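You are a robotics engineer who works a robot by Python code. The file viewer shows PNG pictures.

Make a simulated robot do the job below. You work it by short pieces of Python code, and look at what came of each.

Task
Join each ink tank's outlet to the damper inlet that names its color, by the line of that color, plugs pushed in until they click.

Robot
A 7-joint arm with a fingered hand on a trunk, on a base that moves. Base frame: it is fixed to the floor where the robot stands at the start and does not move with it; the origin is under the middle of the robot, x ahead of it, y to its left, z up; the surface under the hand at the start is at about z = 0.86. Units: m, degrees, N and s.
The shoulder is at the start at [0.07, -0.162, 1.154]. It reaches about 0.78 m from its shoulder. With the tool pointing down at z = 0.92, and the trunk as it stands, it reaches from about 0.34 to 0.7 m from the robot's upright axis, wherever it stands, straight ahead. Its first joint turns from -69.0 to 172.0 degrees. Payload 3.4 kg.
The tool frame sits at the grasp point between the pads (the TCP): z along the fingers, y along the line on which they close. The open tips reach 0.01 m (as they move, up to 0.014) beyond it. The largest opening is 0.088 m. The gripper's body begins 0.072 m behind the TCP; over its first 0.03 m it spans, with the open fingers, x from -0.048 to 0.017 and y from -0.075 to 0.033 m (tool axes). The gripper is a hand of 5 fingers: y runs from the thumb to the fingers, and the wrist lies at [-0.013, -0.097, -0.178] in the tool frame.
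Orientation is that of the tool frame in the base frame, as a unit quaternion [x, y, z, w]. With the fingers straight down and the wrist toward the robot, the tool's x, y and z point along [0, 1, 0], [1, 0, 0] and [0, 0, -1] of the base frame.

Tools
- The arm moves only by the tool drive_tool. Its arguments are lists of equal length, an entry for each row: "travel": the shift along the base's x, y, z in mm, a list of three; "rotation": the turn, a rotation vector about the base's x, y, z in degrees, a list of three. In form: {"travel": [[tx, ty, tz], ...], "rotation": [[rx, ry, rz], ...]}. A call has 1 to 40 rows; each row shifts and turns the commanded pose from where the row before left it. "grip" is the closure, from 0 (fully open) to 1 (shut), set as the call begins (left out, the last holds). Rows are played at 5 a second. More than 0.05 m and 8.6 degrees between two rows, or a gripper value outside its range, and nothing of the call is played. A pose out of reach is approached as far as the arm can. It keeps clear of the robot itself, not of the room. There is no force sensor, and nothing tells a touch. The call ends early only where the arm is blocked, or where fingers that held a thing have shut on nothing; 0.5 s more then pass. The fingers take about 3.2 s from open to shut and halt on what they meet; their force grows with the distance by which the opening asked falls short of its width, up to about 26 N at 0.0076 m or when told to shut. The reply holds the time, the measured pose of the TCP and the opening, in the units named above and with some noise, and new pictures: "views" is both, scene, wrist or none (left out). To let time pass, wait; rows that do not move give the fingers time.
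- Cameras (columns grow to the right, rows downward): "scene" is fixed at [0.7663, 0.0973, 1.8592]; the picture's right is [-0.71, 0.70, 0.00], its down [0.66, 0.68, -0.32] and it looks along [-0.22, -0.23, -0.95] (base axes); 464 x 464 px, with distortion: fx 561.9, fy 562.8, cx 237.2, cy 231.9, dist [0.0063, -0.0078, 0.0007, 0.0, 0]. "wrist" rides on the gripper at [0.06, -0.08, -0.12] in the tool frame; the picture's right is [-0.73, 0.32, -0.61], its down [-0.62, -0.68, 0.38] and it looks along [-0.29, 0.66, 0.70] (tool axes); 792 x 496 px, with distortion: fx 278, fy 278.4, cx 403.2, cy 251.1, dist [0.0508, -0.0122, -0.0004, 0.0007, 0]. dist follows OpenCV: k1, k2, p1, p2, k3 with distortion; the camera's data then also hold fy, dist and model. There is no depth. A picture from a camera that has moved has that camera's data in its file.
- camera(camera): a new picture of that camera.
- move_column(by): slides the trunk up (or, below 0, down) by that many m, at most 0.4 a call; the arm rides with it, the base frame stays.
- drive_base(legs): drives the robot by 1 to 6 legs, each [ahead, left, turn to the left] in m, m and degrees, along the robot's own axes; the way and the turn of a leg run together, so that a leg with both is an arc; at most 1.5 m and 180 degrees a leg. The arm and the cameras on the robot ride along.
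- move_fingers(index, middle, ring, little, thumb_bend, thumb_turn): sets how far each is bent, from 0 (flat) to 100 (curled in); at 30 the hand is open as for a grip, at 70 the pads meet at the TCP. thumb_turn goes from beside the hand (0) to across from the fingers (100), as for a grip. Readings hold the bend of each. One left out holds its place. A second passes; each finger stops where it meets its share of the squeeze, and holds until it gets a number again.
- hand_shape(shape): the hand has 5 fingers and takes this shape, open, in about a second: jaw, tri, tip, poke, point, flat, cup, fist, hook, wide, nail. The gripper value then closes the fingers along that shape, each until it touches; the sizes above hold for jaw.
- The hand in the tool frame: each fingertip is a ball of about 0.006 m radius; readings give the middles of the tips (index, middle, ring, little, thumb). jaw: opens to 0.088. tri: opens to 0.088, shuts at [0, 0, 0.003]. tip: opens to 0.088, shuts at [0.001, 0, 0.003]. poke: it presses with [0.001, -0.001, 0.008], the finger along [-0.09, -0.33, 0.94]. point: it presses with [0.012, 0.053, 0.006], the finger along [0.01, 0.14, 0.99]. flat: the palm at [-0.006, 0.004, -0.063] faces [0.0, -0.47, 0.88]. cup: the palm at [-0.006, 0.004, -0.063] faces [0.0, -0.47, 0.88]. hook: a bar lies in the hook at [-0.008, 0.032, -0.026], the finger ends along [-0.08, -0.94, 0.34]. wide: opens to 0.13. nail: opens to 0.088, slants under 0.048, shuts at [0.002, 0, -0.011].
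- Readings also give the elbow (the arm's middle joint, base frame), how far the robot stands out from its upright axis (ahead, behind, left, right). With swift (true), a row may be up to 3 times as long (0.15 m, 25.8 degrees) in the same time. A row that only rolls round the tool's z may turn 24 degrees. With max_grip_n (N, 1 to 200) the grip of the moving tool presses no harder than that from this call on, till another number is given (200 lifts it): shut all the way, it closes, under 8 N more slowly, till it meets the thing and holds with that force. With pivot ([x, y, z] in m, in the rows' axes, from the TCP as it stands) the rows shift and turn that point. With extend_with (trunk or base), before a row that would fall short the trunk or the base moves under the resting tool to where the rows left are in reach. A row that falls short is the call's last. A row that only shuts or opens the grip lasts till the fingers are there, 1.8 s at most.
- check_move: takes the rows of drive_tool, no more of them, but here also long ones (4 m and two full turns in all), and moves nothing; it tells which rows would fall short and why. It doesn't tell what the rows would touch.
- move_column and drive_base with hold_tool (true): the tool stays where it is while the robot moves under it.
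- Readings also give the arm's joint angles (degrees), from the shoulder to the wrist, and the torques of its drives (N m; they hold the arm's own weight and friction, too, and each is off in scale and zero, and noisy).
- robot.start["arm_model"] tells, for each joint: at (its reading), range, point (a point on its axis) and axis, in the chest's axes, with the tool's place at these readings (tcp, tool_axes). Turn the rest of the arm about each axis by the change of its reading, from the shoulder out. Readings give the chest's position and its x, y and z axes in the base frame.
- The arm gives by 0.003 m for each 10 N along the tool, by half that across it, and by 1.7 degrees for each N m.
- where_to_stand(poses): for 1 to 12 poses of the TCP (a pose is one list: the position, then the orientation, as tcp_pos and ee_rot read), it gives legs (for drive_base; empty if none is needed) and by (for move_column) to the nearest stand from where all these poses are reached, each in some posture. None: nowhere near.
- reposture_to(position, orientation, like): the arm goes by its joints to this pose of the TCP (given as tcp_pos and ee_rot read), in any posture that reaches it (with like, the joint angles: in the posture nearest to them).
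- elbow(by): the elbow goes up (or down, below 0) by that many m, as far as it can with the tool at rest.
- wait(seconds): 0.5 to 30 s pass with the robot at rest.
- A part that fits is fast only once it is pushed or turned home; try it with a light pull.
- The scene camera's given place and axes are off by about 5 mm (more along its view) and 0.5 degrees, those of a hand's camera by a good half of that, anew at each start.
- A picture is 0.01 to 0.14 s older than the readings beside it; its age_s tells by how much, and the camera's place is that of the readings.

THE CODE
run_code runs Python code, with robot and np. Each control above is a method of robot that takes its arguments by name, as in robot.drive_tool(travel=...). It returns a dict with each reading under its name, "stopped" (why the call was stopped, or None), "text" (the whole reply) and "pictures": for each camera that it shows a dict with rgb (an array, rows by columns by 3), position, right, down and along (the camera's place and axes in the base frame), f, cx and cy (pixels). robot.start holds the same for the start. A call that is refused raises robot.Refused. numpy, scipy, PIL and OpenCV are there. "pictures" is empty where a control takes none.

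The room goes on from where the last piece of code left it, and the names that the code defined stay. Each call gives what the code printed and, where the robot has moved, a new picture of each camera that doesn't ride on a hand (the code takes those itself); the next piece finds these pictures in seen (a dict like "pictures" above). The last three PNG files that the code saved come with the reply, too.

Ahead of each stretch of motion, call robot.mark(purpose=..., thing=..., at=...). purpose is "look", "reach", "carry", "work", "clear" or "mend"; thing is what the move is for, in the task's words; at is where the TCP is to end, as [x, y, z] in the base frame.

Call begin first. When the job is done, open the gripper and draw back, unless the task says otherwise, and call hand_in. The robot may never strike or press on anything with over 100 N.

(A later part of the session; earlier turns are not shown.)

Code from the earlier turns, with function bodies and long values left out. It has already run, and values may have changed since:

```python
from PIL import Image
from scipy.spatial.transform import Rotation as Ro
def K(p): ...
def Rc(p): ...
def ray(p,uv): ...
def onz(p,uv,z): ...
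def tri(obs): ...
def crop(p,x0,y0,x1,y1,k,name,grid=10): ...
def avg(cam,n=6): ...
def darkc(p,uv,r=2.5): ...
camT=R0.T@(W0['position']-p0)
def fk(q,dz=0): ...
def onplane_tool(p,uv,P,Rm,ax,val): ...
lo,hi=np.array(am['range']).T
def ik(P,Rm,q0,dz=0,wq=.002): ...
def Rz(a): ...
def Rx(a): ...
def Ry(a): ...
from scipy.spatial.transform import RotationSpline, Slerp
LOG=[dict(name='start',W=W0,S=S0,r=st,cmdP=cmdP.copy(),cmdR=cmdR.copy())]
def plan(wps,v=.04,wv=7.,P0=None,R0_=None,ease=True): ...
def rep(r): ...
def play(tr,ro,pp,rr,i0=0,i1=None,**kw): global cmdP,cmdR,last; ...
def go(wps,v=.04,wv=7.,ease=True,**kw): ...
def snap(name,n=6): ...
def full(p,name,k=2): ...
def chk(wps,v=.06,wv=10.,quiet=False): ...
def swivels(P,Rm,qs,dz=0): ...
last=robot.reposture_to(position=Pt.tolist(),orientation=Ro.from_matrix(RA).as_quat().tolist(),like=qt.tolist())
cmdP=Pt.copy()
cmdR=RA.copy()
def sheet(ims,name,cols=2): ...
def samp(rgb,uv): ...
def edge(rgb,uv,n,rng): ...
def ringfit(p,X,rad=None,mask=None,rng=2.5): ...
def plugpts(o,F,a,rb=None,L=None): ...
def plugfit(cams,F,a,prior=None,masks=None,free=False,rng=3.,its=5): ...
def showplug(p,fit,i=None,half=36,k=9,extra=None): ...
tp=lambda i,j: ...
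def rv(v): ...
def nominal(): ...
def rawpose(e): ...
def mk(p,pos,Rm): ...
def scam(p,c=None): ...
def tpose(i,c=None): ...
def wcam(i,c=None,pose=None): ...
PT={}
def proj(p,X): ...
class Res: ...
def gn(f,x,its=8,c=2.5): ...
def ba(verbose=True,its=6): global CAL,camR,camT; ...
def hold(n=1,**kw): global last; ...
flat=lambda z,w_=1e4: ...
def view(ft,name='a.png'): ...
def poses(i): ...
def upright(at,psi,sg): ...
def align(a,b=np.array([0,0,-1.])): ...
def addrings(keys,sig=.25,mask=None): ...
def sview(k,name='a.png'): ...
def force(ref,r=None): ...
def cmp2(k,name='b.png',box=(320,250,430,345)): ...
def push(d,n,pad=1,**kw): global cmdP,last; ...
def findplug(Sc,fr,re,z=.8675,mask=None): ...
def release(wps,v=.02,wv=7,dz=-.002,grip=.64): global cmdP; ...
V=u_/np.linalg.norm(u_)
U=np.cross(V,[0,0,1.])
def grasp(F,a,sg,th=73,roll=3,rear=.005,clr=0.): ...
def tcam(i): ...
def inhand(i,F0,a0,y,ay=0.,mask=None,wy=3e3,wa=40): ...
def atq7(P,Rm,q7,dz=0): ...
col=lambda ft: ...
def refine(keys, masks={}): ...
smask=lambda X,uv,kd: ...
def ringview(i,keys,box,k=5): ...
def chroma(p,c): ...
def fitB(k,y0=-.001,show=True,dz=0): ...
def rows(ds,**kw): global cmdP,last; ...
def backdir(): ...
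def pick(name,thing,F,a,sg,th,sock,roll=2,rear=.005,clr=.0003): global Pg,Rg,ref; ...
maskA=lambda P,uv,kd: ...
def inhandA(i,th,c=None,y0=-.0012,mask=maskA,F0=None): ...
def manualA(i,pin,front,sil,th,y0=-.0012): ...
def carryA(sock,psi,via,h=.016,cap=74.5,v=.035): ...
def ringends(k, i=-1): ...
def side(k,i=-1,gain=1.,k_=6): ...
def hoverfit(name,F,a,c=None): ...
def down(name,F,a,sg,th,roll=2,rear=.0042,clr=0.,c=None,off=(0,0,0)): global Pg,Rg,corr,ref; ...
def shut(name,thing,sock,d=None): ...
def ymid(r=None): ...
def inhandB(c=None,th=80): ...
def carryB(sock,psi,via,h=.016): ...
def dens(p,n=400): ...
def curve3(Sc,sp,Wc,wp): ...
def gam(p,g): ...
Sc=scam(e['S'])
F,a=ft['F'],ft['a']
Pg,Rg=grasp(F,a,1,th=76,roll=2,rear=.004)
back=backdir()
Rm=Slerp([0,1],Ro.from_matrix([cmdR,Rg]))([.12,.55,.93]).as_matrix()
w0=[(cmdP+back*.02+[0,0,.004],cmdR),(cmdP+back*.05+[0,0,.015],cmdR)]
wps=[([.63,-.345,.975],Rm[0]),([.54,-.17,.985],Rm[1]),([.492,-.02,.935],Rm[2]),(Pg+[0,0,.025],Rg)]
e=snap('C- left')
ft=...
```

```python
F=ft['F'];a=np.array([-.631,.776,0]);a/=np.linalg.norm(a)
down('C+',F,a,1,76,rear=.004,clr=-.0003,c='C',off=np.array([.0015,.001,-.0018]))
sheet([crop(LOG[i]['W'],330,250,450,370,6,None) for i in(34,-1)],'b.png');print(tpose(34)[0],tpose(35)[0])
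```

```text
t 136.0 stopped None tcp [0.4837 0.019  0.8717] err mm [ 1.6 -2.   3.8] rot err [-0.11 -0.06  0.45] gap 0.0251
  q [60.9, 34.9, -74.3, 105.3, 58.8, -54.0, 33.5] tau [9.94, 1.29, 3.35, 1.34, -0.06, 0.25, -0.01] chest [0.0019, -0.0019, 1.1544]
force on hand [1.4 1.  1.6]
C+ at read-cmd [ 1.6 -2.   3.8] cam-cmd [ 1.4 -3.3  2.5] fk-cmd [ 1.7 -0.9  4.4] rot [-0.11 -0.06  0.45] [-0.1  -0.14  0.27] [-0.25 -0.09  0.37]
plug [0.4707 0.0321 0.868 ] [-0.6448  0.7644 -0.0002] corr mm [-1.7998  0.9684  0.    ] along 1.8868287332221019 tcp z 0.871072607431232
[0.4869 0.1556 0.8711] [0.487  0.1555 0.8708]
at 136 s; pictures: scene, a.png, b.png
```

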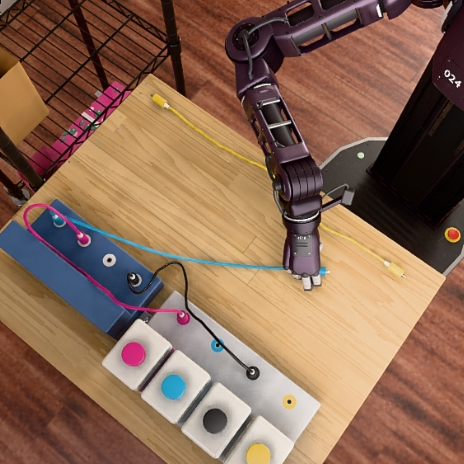

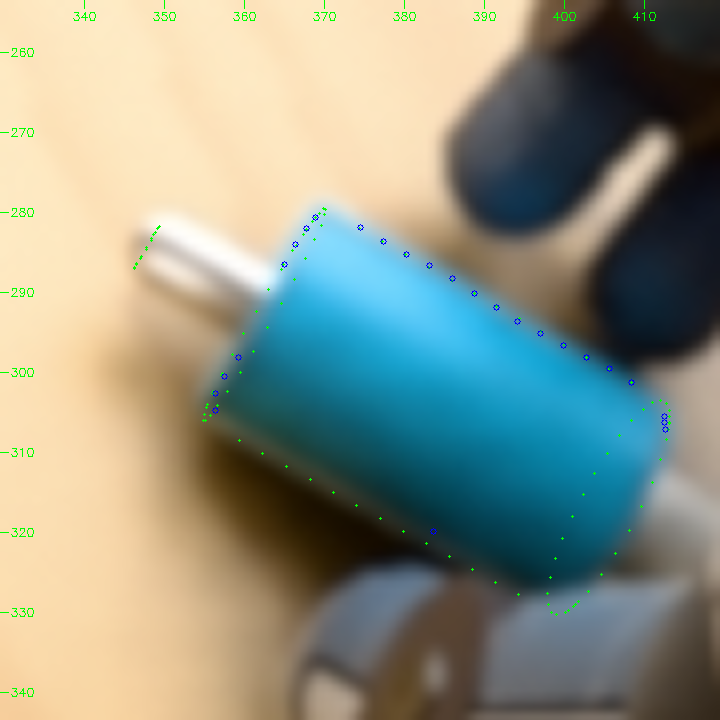

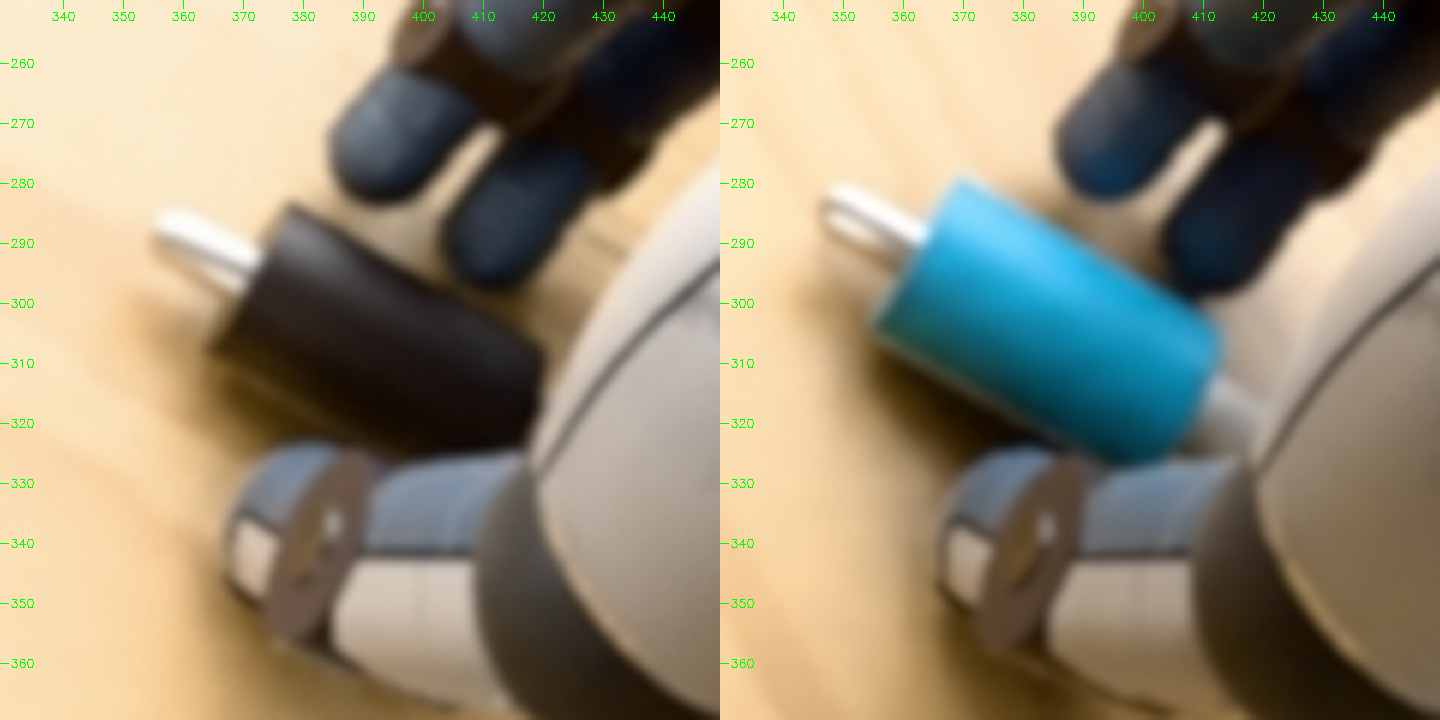

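```python
shut('C+','cyan line plug to the cyan tank outlet','tC',d=[-.0022,.0016,-.0002])
crop(LOG[-1]['W'],335,265,435,345,12,'a.png');
```

```text
t 137.3 stopped None tcp [0.4803 0.0206 0.8703] err mm [ 0.4 -2.   2.6] rot err [-0.11 -0.06  0.45] gap 0.0123
  q [60.7, 34.7, -74.4, 106.0, 58.0, -54.3, 34.4] tau [10.24, 0.59, 2.84, 0.68, -0.1, -0.06, 0.0] chest [0.0013, -0.0017, 1.1531]
force on hand [1.1 1.  3.1]
   [[0.0067, 0.0119, 0.003], [-0.0084, 0.0117, 0.002], [0.0005, -0.0117, 0.0018]] [0.3095, -0.3167, 1.0278]
tips [0.8697 0.867  0.8685]
C+ shut read-cmd [ 0.4 -2.   2.6] cam-cmd [ 0.5 -1.8  3.1] fk-cmd [-0.1  0.5  3.1] rot [-0.11 -0.06  0.45] [-0.11  0.08  0.23] [-0.25 -0.12  0.44]
t 139.0 stopped None tcp [0.4815 0.0219 0.8924] err mm [ 1.6 -0.7  0.7] rot err [-0.22 -0.01  0.36] gap 0.0115
  q [62.9, 34.7, -73.2, 107.3, 60.0, -56.9, 35.1] tau [11.72, 0.64, 3.98, 1.39, -0.22, 0.75, 0.02] chest [0.0018, -0.0019, 1.1531]
[[0.0092, 0.0114, 0.0028], [-0.0084, 0.0117, 0.002], [-0.0212, -0.005, -0.0551], [-0.0301, -0.0048, -0.0586], [0.0001, -0.0129, 0.002]] [65.0, 65.0, 100.0, 100.0, 65.0, 100.0]
at 139 s; pictures: scene, b.png, a.png
```

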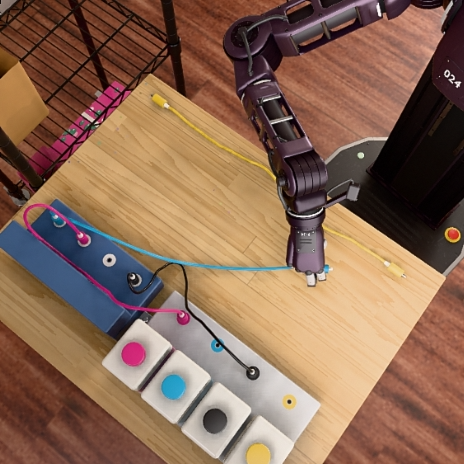

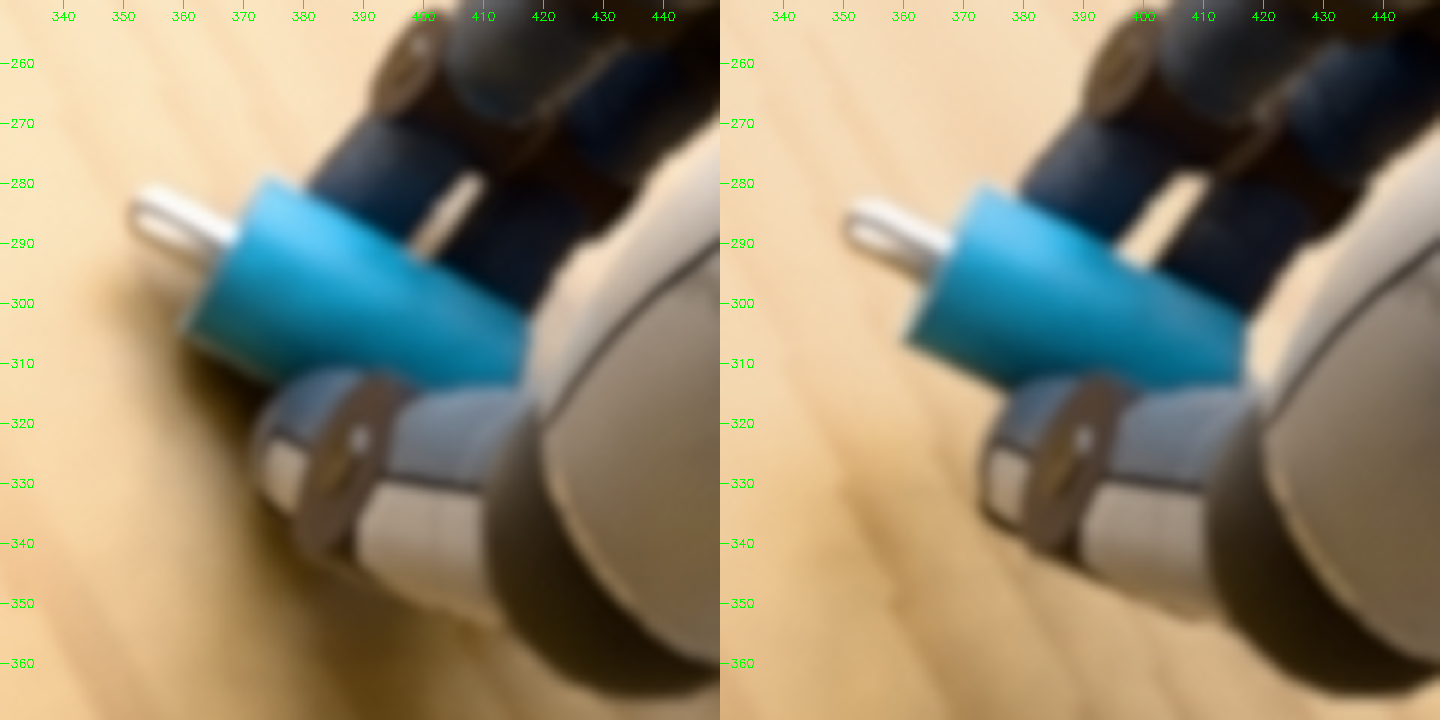

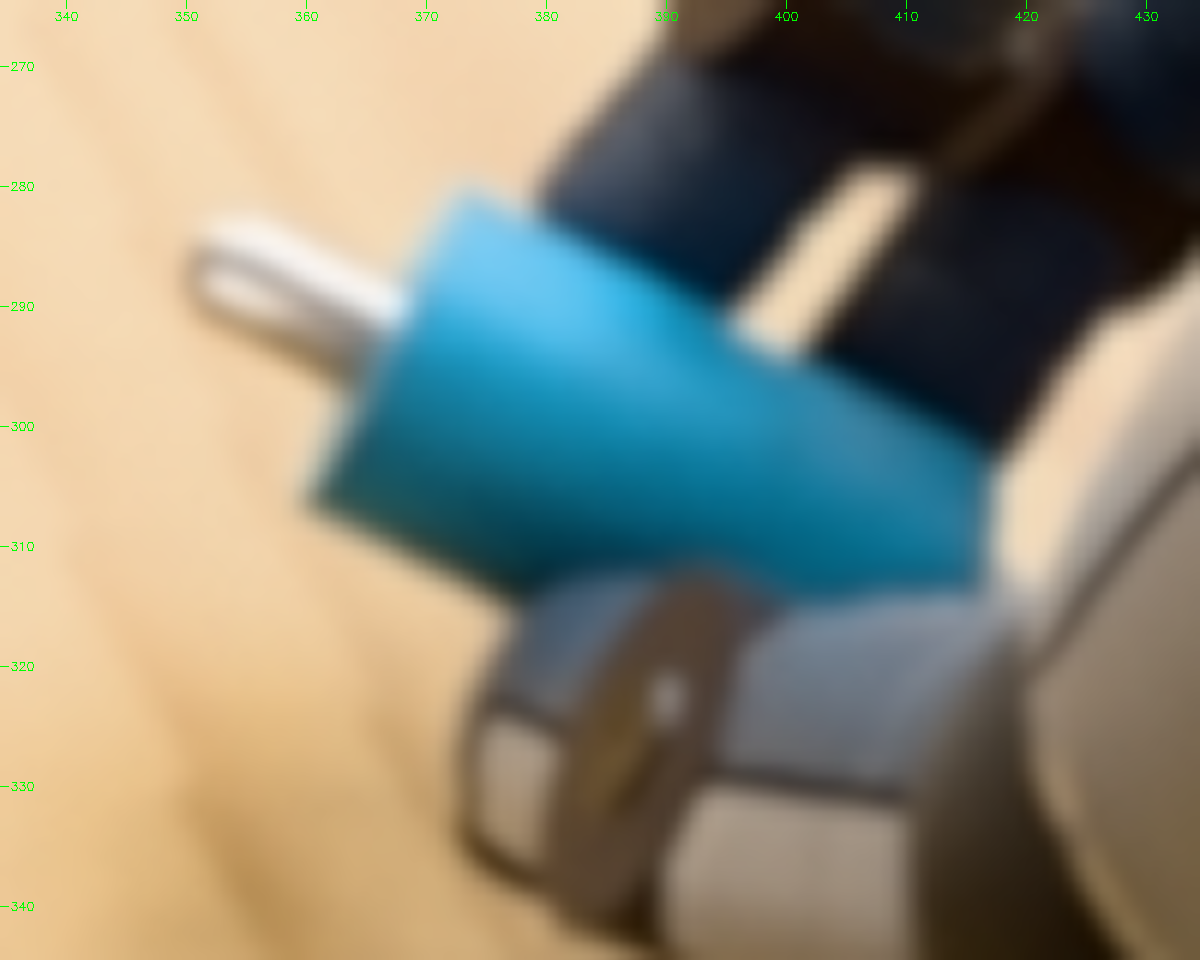

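```python
Ft,at=manualA(-1,(354.4,287.2),(366.6,293.1),[(396,291.3),(416.5,302)],75,y0=ymid())
e=LOG[-1];full(e['W'],'a.png');crop(e['S'],100,220,300,400,5,'b.png',20);full(LOG[37]['W'],'c.png')
```

```text
in hand [ 0.0163 -0.0017  0.0048] [ 0.9648 -0.0441  0.2594] [ 0.4 -0.1 -0.4  0.1  0.  -0.1 -0.  -0.1  0. ]
at 139 s; pictures: a.png, b.png, c.png
```

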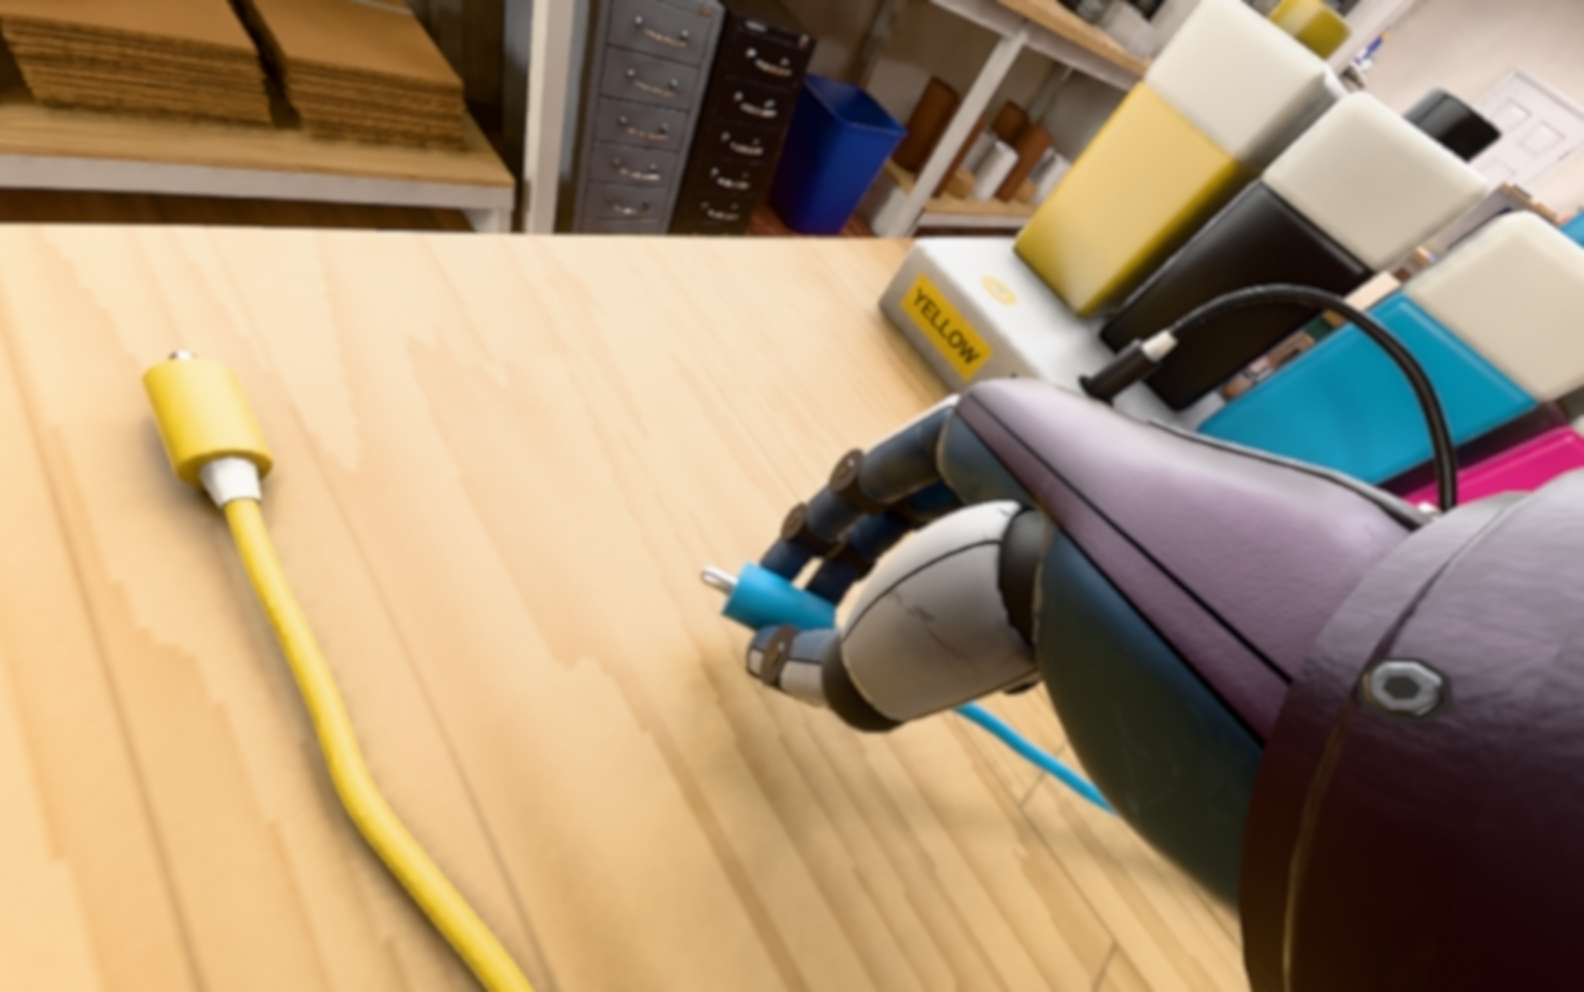

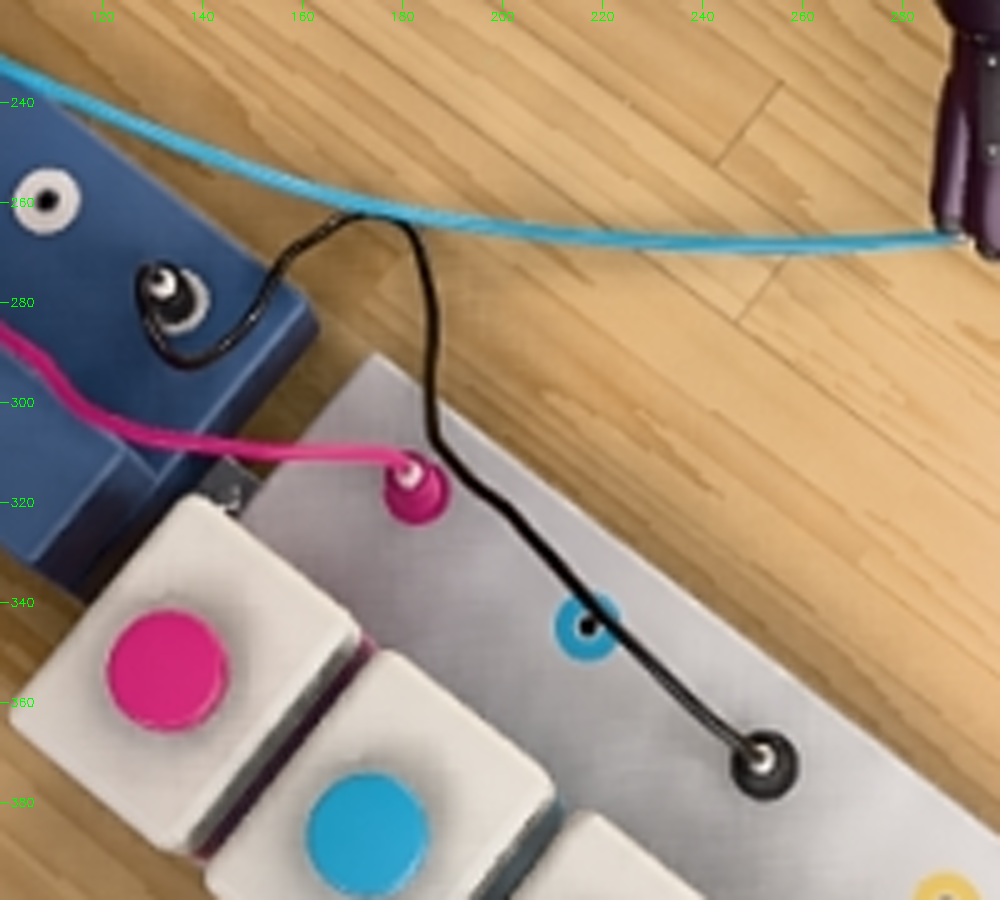

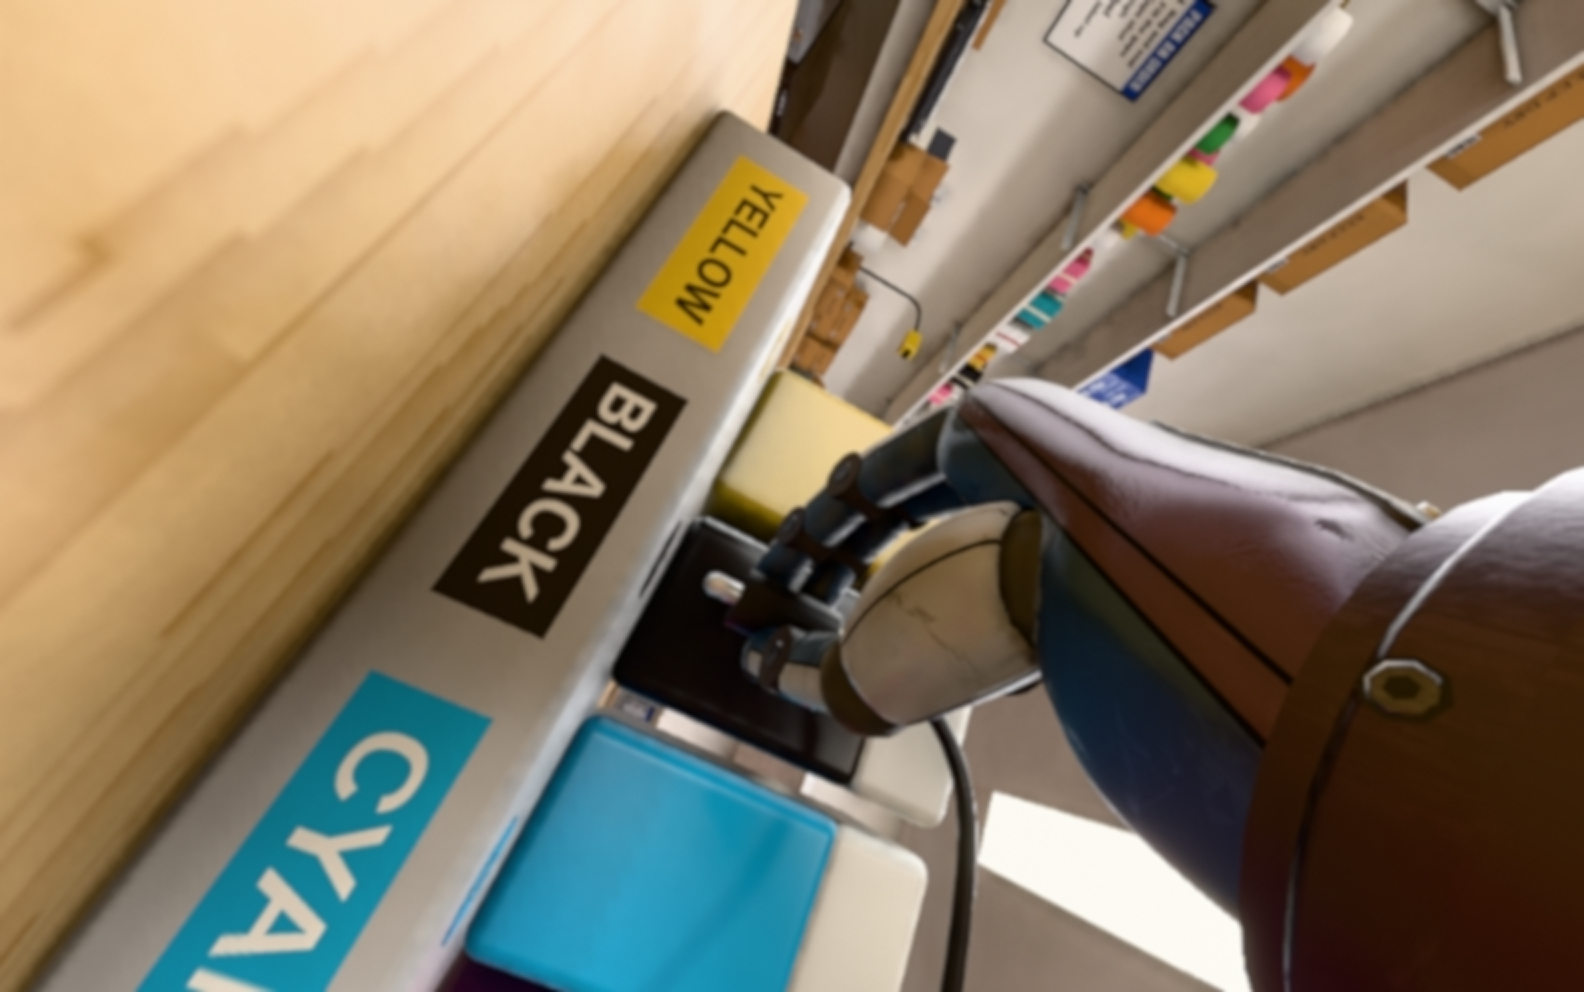

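```python
def curve4(Sc,sp,Wc,wp,k):
    sp=dens(sp)
    for u in wp:
        rs=[tri([(Sc,v),(Wc,u)]) for v in sp];er=np.array([r[1][0] for r in rs]);j=er.argmin();X=rs[j][0]-PT[k]
        print(u,sp[j].round(0),er[j],'u,v,z',np.round([X[:2]@U[:2]*1000,X[:2]@V[:2]*1000,X[2]*1000]))
sp=[(251,370),(240,360),(230,351.5),(220,342),(210,331),(202,322),(193,316),(186.5,307),(185.5,298),(186,285),(184,272),(180,264),(172,262),(158,271),(152,282)]
curve4(scam(e['S']),sp,wcam(-1),[(590,166),(610,152),(640,146),(665,151),(690,166),(708,188),(719,215),(723,245)],'tC')
print(wcam(37)['position']-PT['tK'],wcam(41)['position']-PT['tK'],camT)
for i in(37,41):print(LOG[i]['cmdR'])
sheet([crop(LOG[i]['S'],160,230,360,410,4,None,20) for i in(37,41)],'a.png')
```

```text
(590, 166) [251. 370.] 0.1 u,v,z [ 1. 71. 41.]
(610, 152) [250. 369.] 0.0 u,v,z [ 2. 69. 58.]
(640, 146) [244. 363.] 0.1 u,v,z [ 3. 58. 73.]
(665, 151) [237. 357.] 0.0 u,v,z [ 3. 44. 80.]
(690, 166) [227. 349.] 0.0 u,v,z [ 2. 25. 83.]
(708, 188) [218. 340.] 0.1 u,v,z [-0.  5. 80.]
(719, 215) [211. 332.] 0.0 u,v,z [ -4. -14.  73.]
(723, 245) [204. 323.] 0.0 u,v,z [ -8. -32.  63.]
[-0.1461 -0.0514  0.0083] [-0.1455 -0.0519 -0.0214] [ 0.0595 -0.0801 -0.1204]
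[[-0.2547  0.1734  0.9513]
 [ 0.0944  0.9835 -0.154 ]
 [-0.9624  0.0506 -0.2669]]
[[-0.2547  0.1734  0.9513]
 [ 0.0944  0.9835 -0.154 ]
 [-0.9624  0.0506 -0.2669]]
at 139 s; pictures: a.png
```

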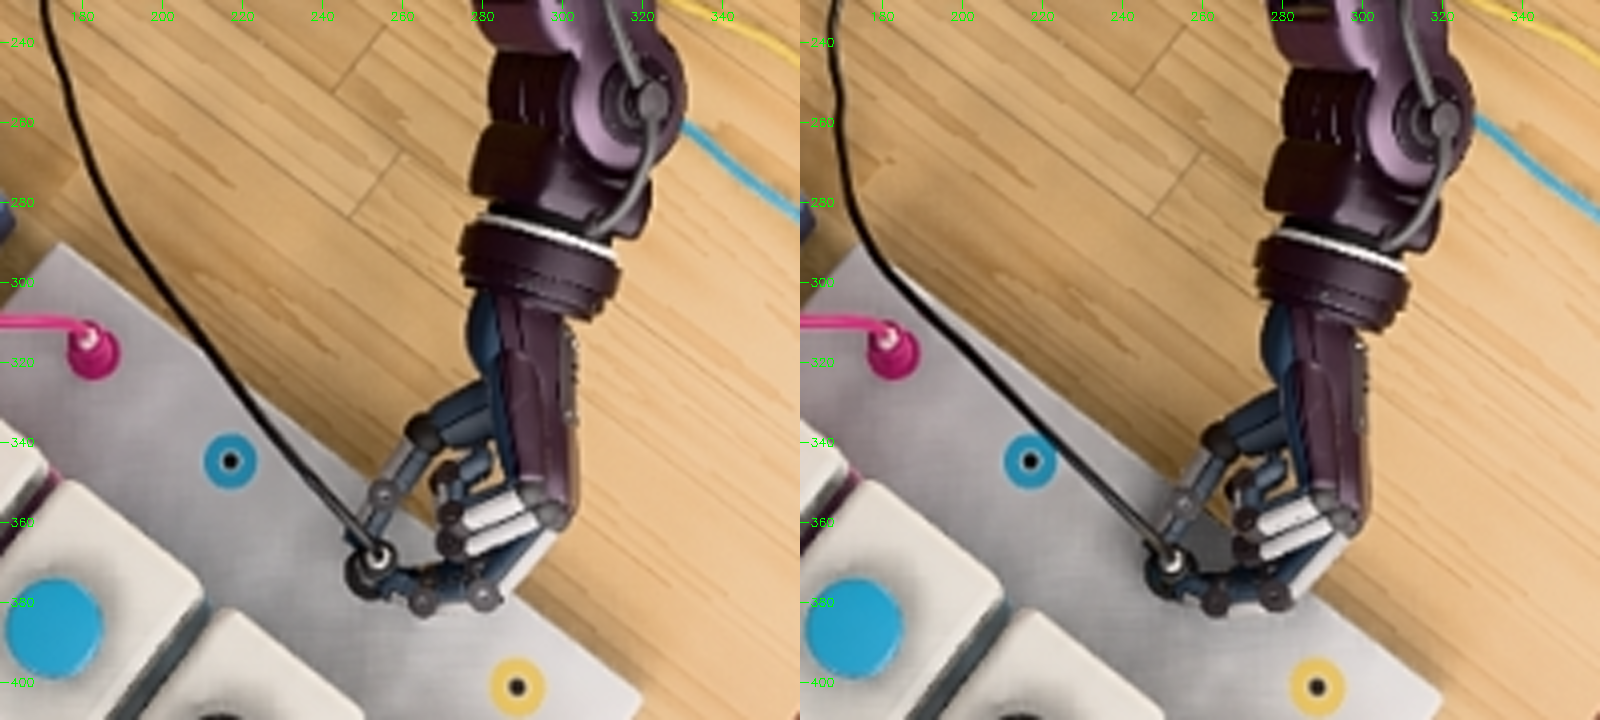

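```python
wps=carryA('tC',80,[([.53,.012,.935],.25),([.648,.003,.955],.9)])
if wps:
    go(wps,v=.03,wv=7);print(last['elbow'],last['fingertips'])
    e=snap('C+ hover2');full(e['W'],'b.png');sview('tC');Image.fromarray(ringends('tC')).save('c.png')
```

```text
lens z at bottom 0.8887267865869578
11 every row is in reach
t 142.9 stopped None tcp [ 0.7061 -0.0065  0.9451] err mm [ 0.9 -2.2 -1.3] rot err [-0.21 -0.08 -0.06] gap 0.0111
  q [67.0, 23.8, -82.5, 76.2, -8.9, -24.0, 3.9] tau [14.19, -0.75, 4.15, 0.95, -0.46, 0.17, 0.07] chest [0.0018, -0.002, 1.155]
[0.3441, -0.2631, 1.042] [[0.007, 0.0113, 0.0023], [-0.0066, 0.0119, 0.0027], [-0.0204, -0.0034, -0.0552], [-0.0301, -0.0048, -0.0586], [0.0015, -0.0126, 0.0024]]
apex-socket mm [ 0.2 -2.7 13.4] axis [-0.007 -0.002 -1.   ] tool-cmd [ 1.2 -2.3 -1.9]
left dir [-0.3547  0.935   0.    ]
at 144 s; pictures: scene, b.png, a.png, c.png
```

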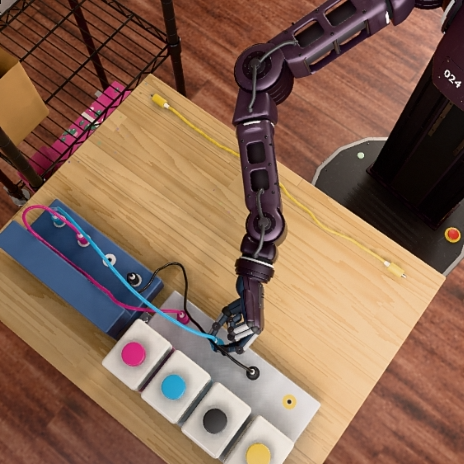

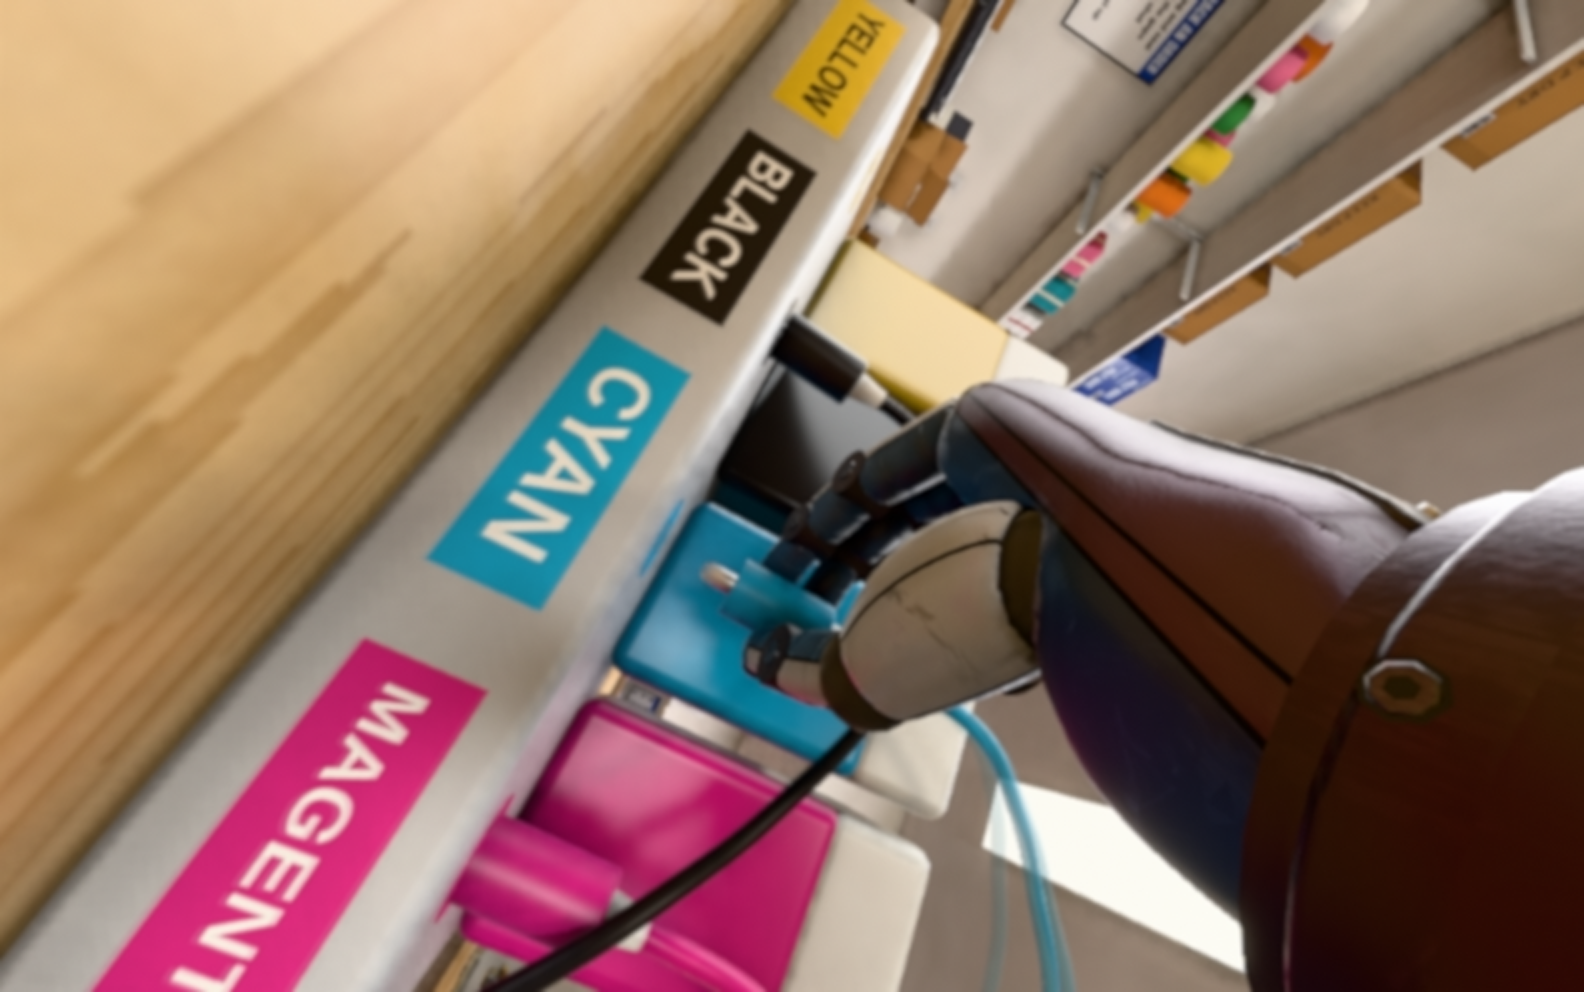

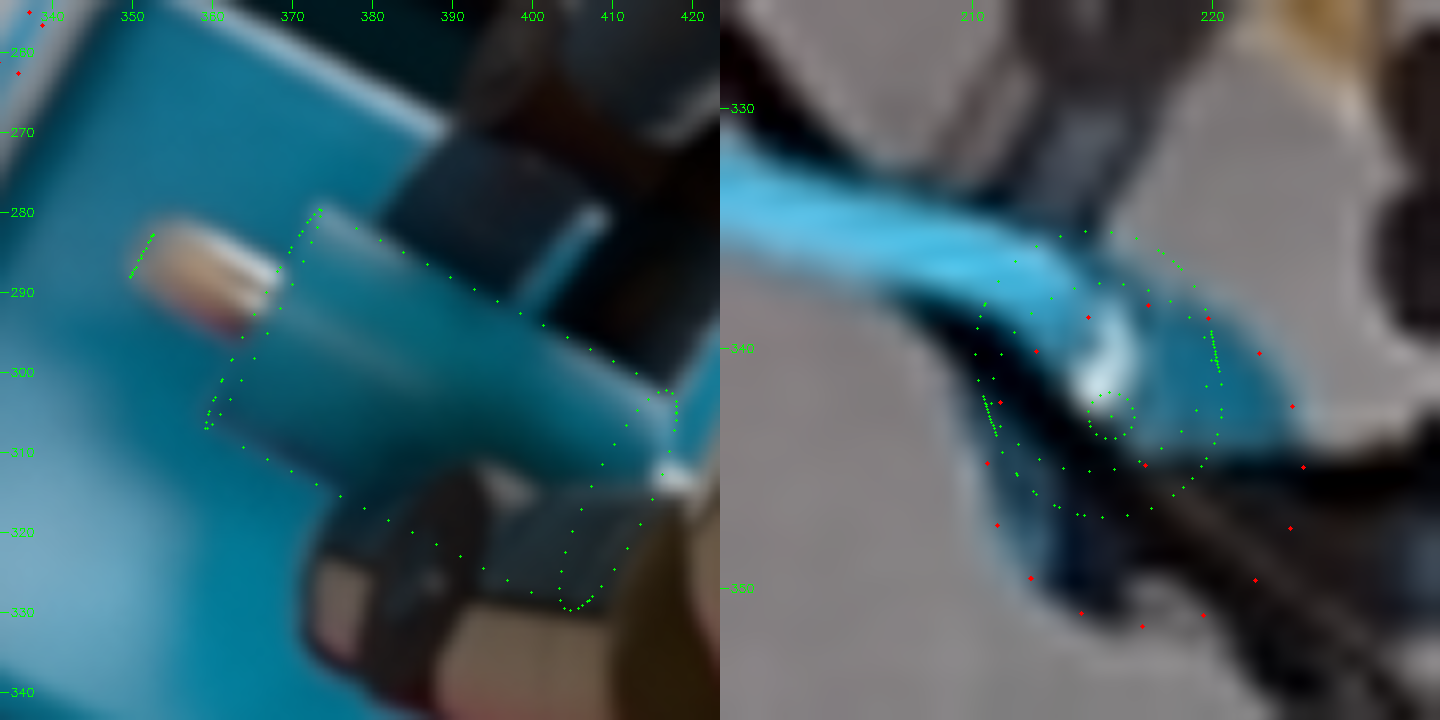

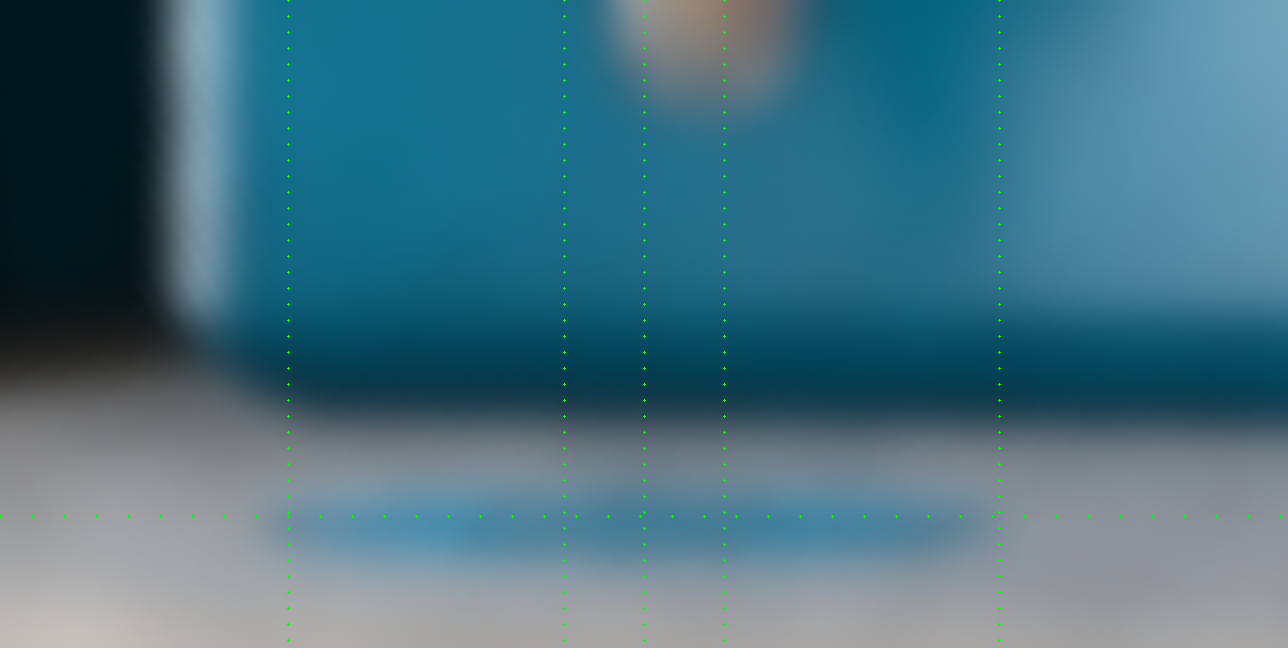

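```python
Ft,at=manualA(-1,(354.0,285.7),(366.3,291.8),[(396,290.3),(416,301)],75,y0=ymid())
ref=last
rows([[-.3,.7,-2.5],[-.3,.8,-3.5],[-.3,.6,-3],[0,0,-2.2],[0,0,0]])
e=snap('C+ near');sview('tC');Image.fromarray(ringends('tC')).save('c.png');full(e['S'],'b.png')
```

```text
in hand [ 0.017  -0.0015  0.0044] [ 0.9658 -0.0377  0.2567] [ 0.5 -0.  -0.5  0.   0.1 -0.1 -0.   0.1 -0.1]
t 144.9 stopped None tcp [ 0.7053 -0.003   0.9345] err mm [ 1.  -0.8 -0.7] rot err [-0.23 -0.08 -0.22] gap 0.0111
  q [65.2, 22.8, -81.3, 74.8, -11.0, -23.4, 4.2] tau [14.45, -0.62, 4.05, 0.93, -0.47, 0.18, 0.04] chest [0.0017, -0.002, 1.155]
force on hand [ 0.2  0.1 -0.1]
   [[0.007, 0.0113, 0.0023], [-0.0083, 0.0126, 0.0028], [-0.0004, -0.0118, 0.0023]] [0.3413, -0.2568, 1.0339]
apex-socket mm [-0.9  1.1  3.5] axis [-0.008  0.005 -1.   ] tool-cmd [ 1.5 -1.1 -0.1]
left dir [-0.333   0.9429  0.    ]
at 145 s; pictures: scene, a.png, c.png, b.png
```

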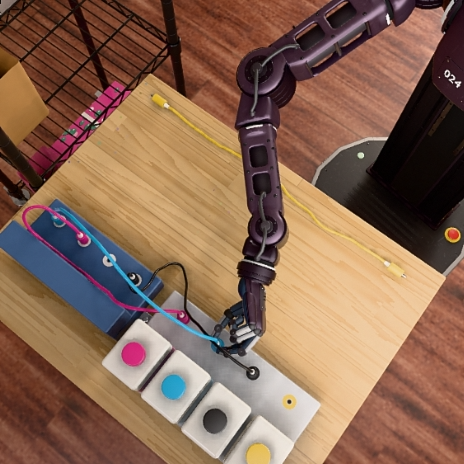

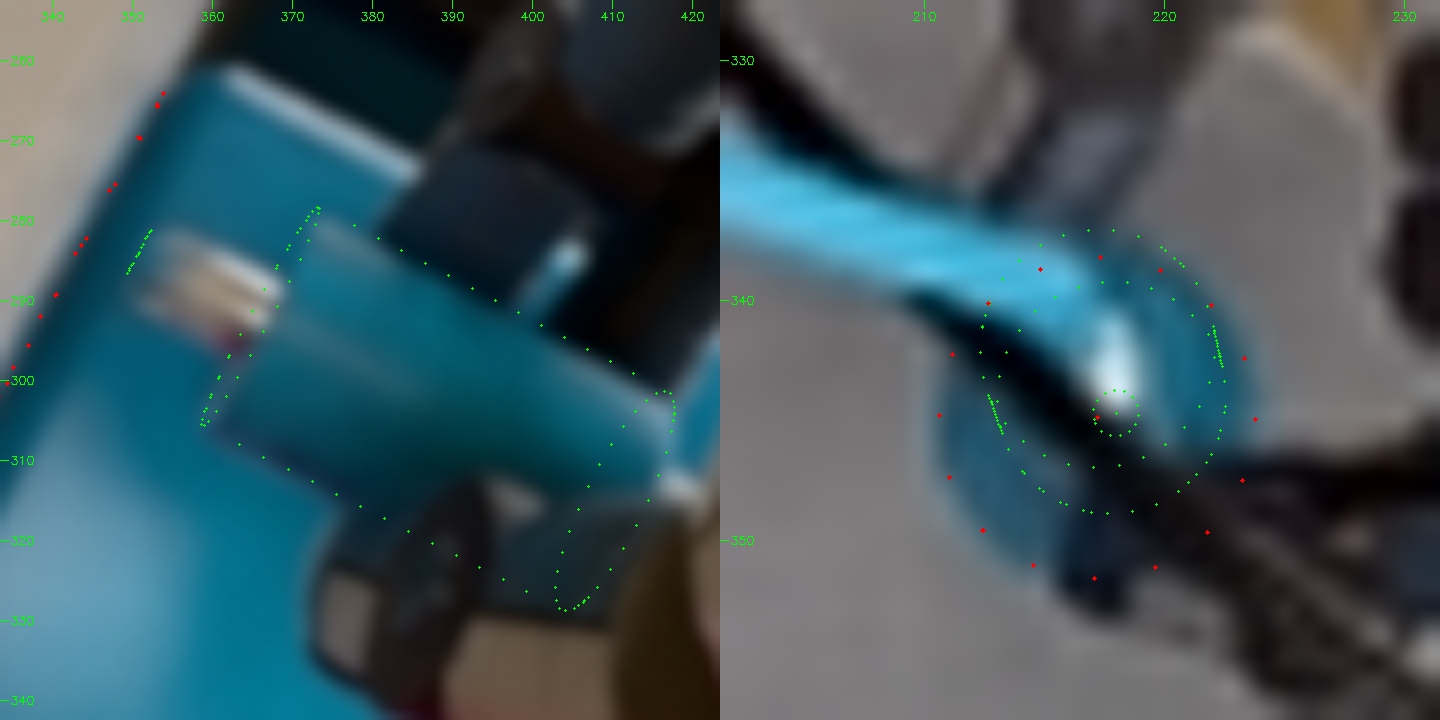

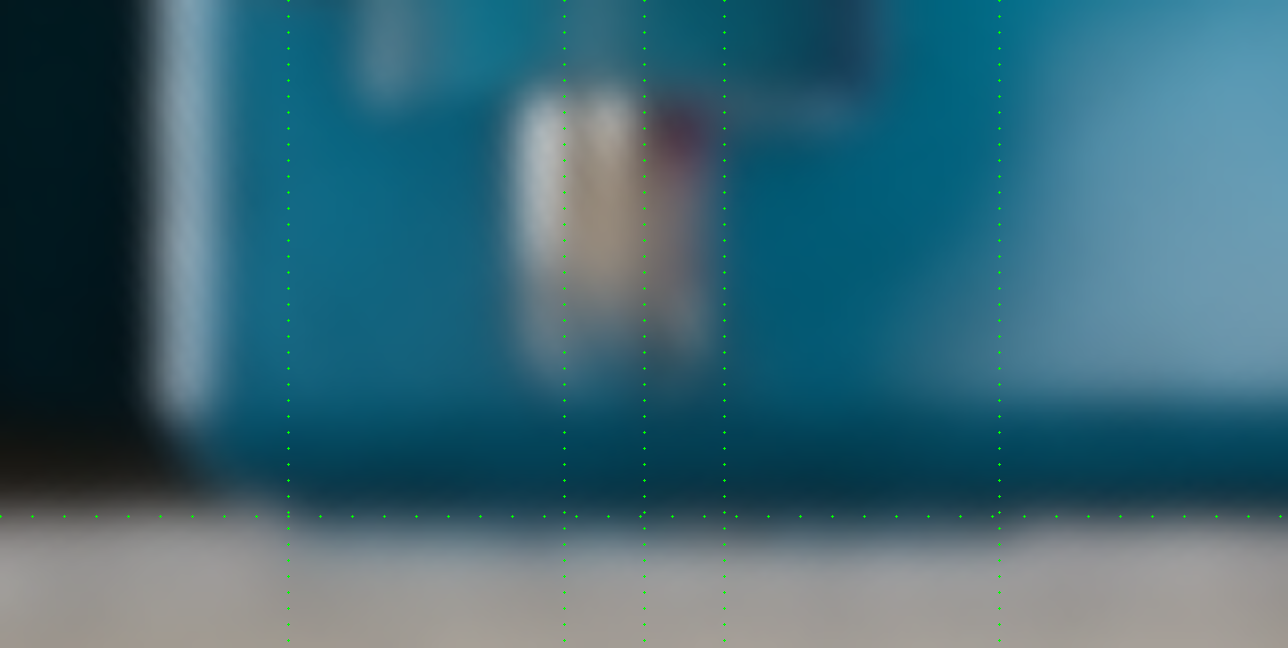

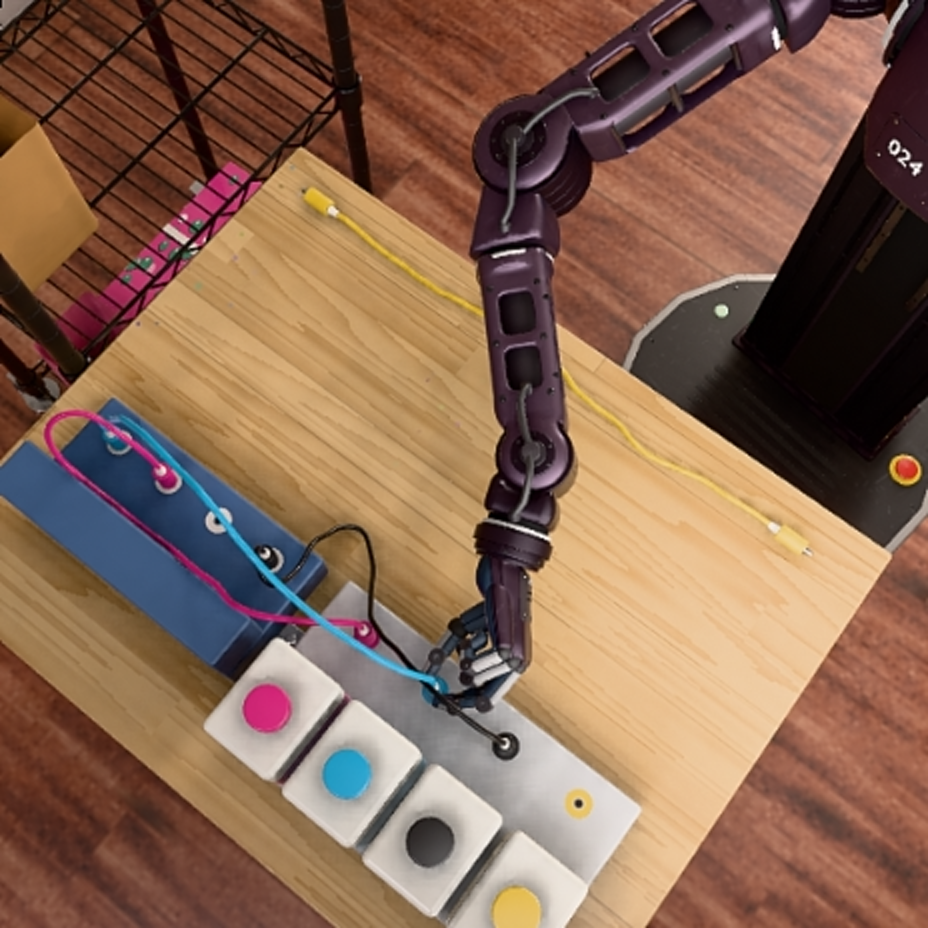

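```python
Ft,at=manualA(-1,(354.6,287.0),(366.8,293.0),[(396,291),(416,301.7)],75,y0=ymid())
robot.mark(purpose='work',thing='push cyan plug into the cyan tank outlet',at=[.705,-.004,.92])
ref=last
rows([[.2,-.6,-2],[.1,-.5,-2.5],[0,-.2,-2.7],[.1,-.2,-2.8],[0,0,0]])
e=snap('C+ in');sview('tC');sheet([side('tC',-2,1.4,4),side('tC',-1,1.4,4)],'b.png')
```

```text
in hand [ 0.016  -0.001   0.0058] [ 0.965  -0.0444  0.2586] [ 0.5 -0.  -0.5 -0.1  0.3 -0.2 -0.1 -0.1 -0. ]
t 146.2 stopped None tcp [ 0.7043 -0.004   0.9276] err mm [-0.4 -0.3  2.4] rot err [-0.22 -0.17 -0.06] gap 0.0114
  q [63.5, 22.5, -80.0, 73.8, -13.2, -22.4, 4.6] tau [10.58, 0.61, 2.61, 0.0, 0.2, -0.24, 0.13] chest [0.0012, -0.0007, 1.1541]
force on hand [2.  2.2 4.6]
   [[0.007, 0.0113, 0.0023], [-0.0068, 0.0118, 0.0026], [-0.0017, -0.011, 0.0019]] [0.3385, -0.2535, 1.0259]
apex-socket mm [-0.7  0.4 -3.7] axis [-0.004 -0.002 -1.   ] tool-cmd [-0.4 -0.4  2.1]
at 146 s; pictures: scene, a.png, b.png
```

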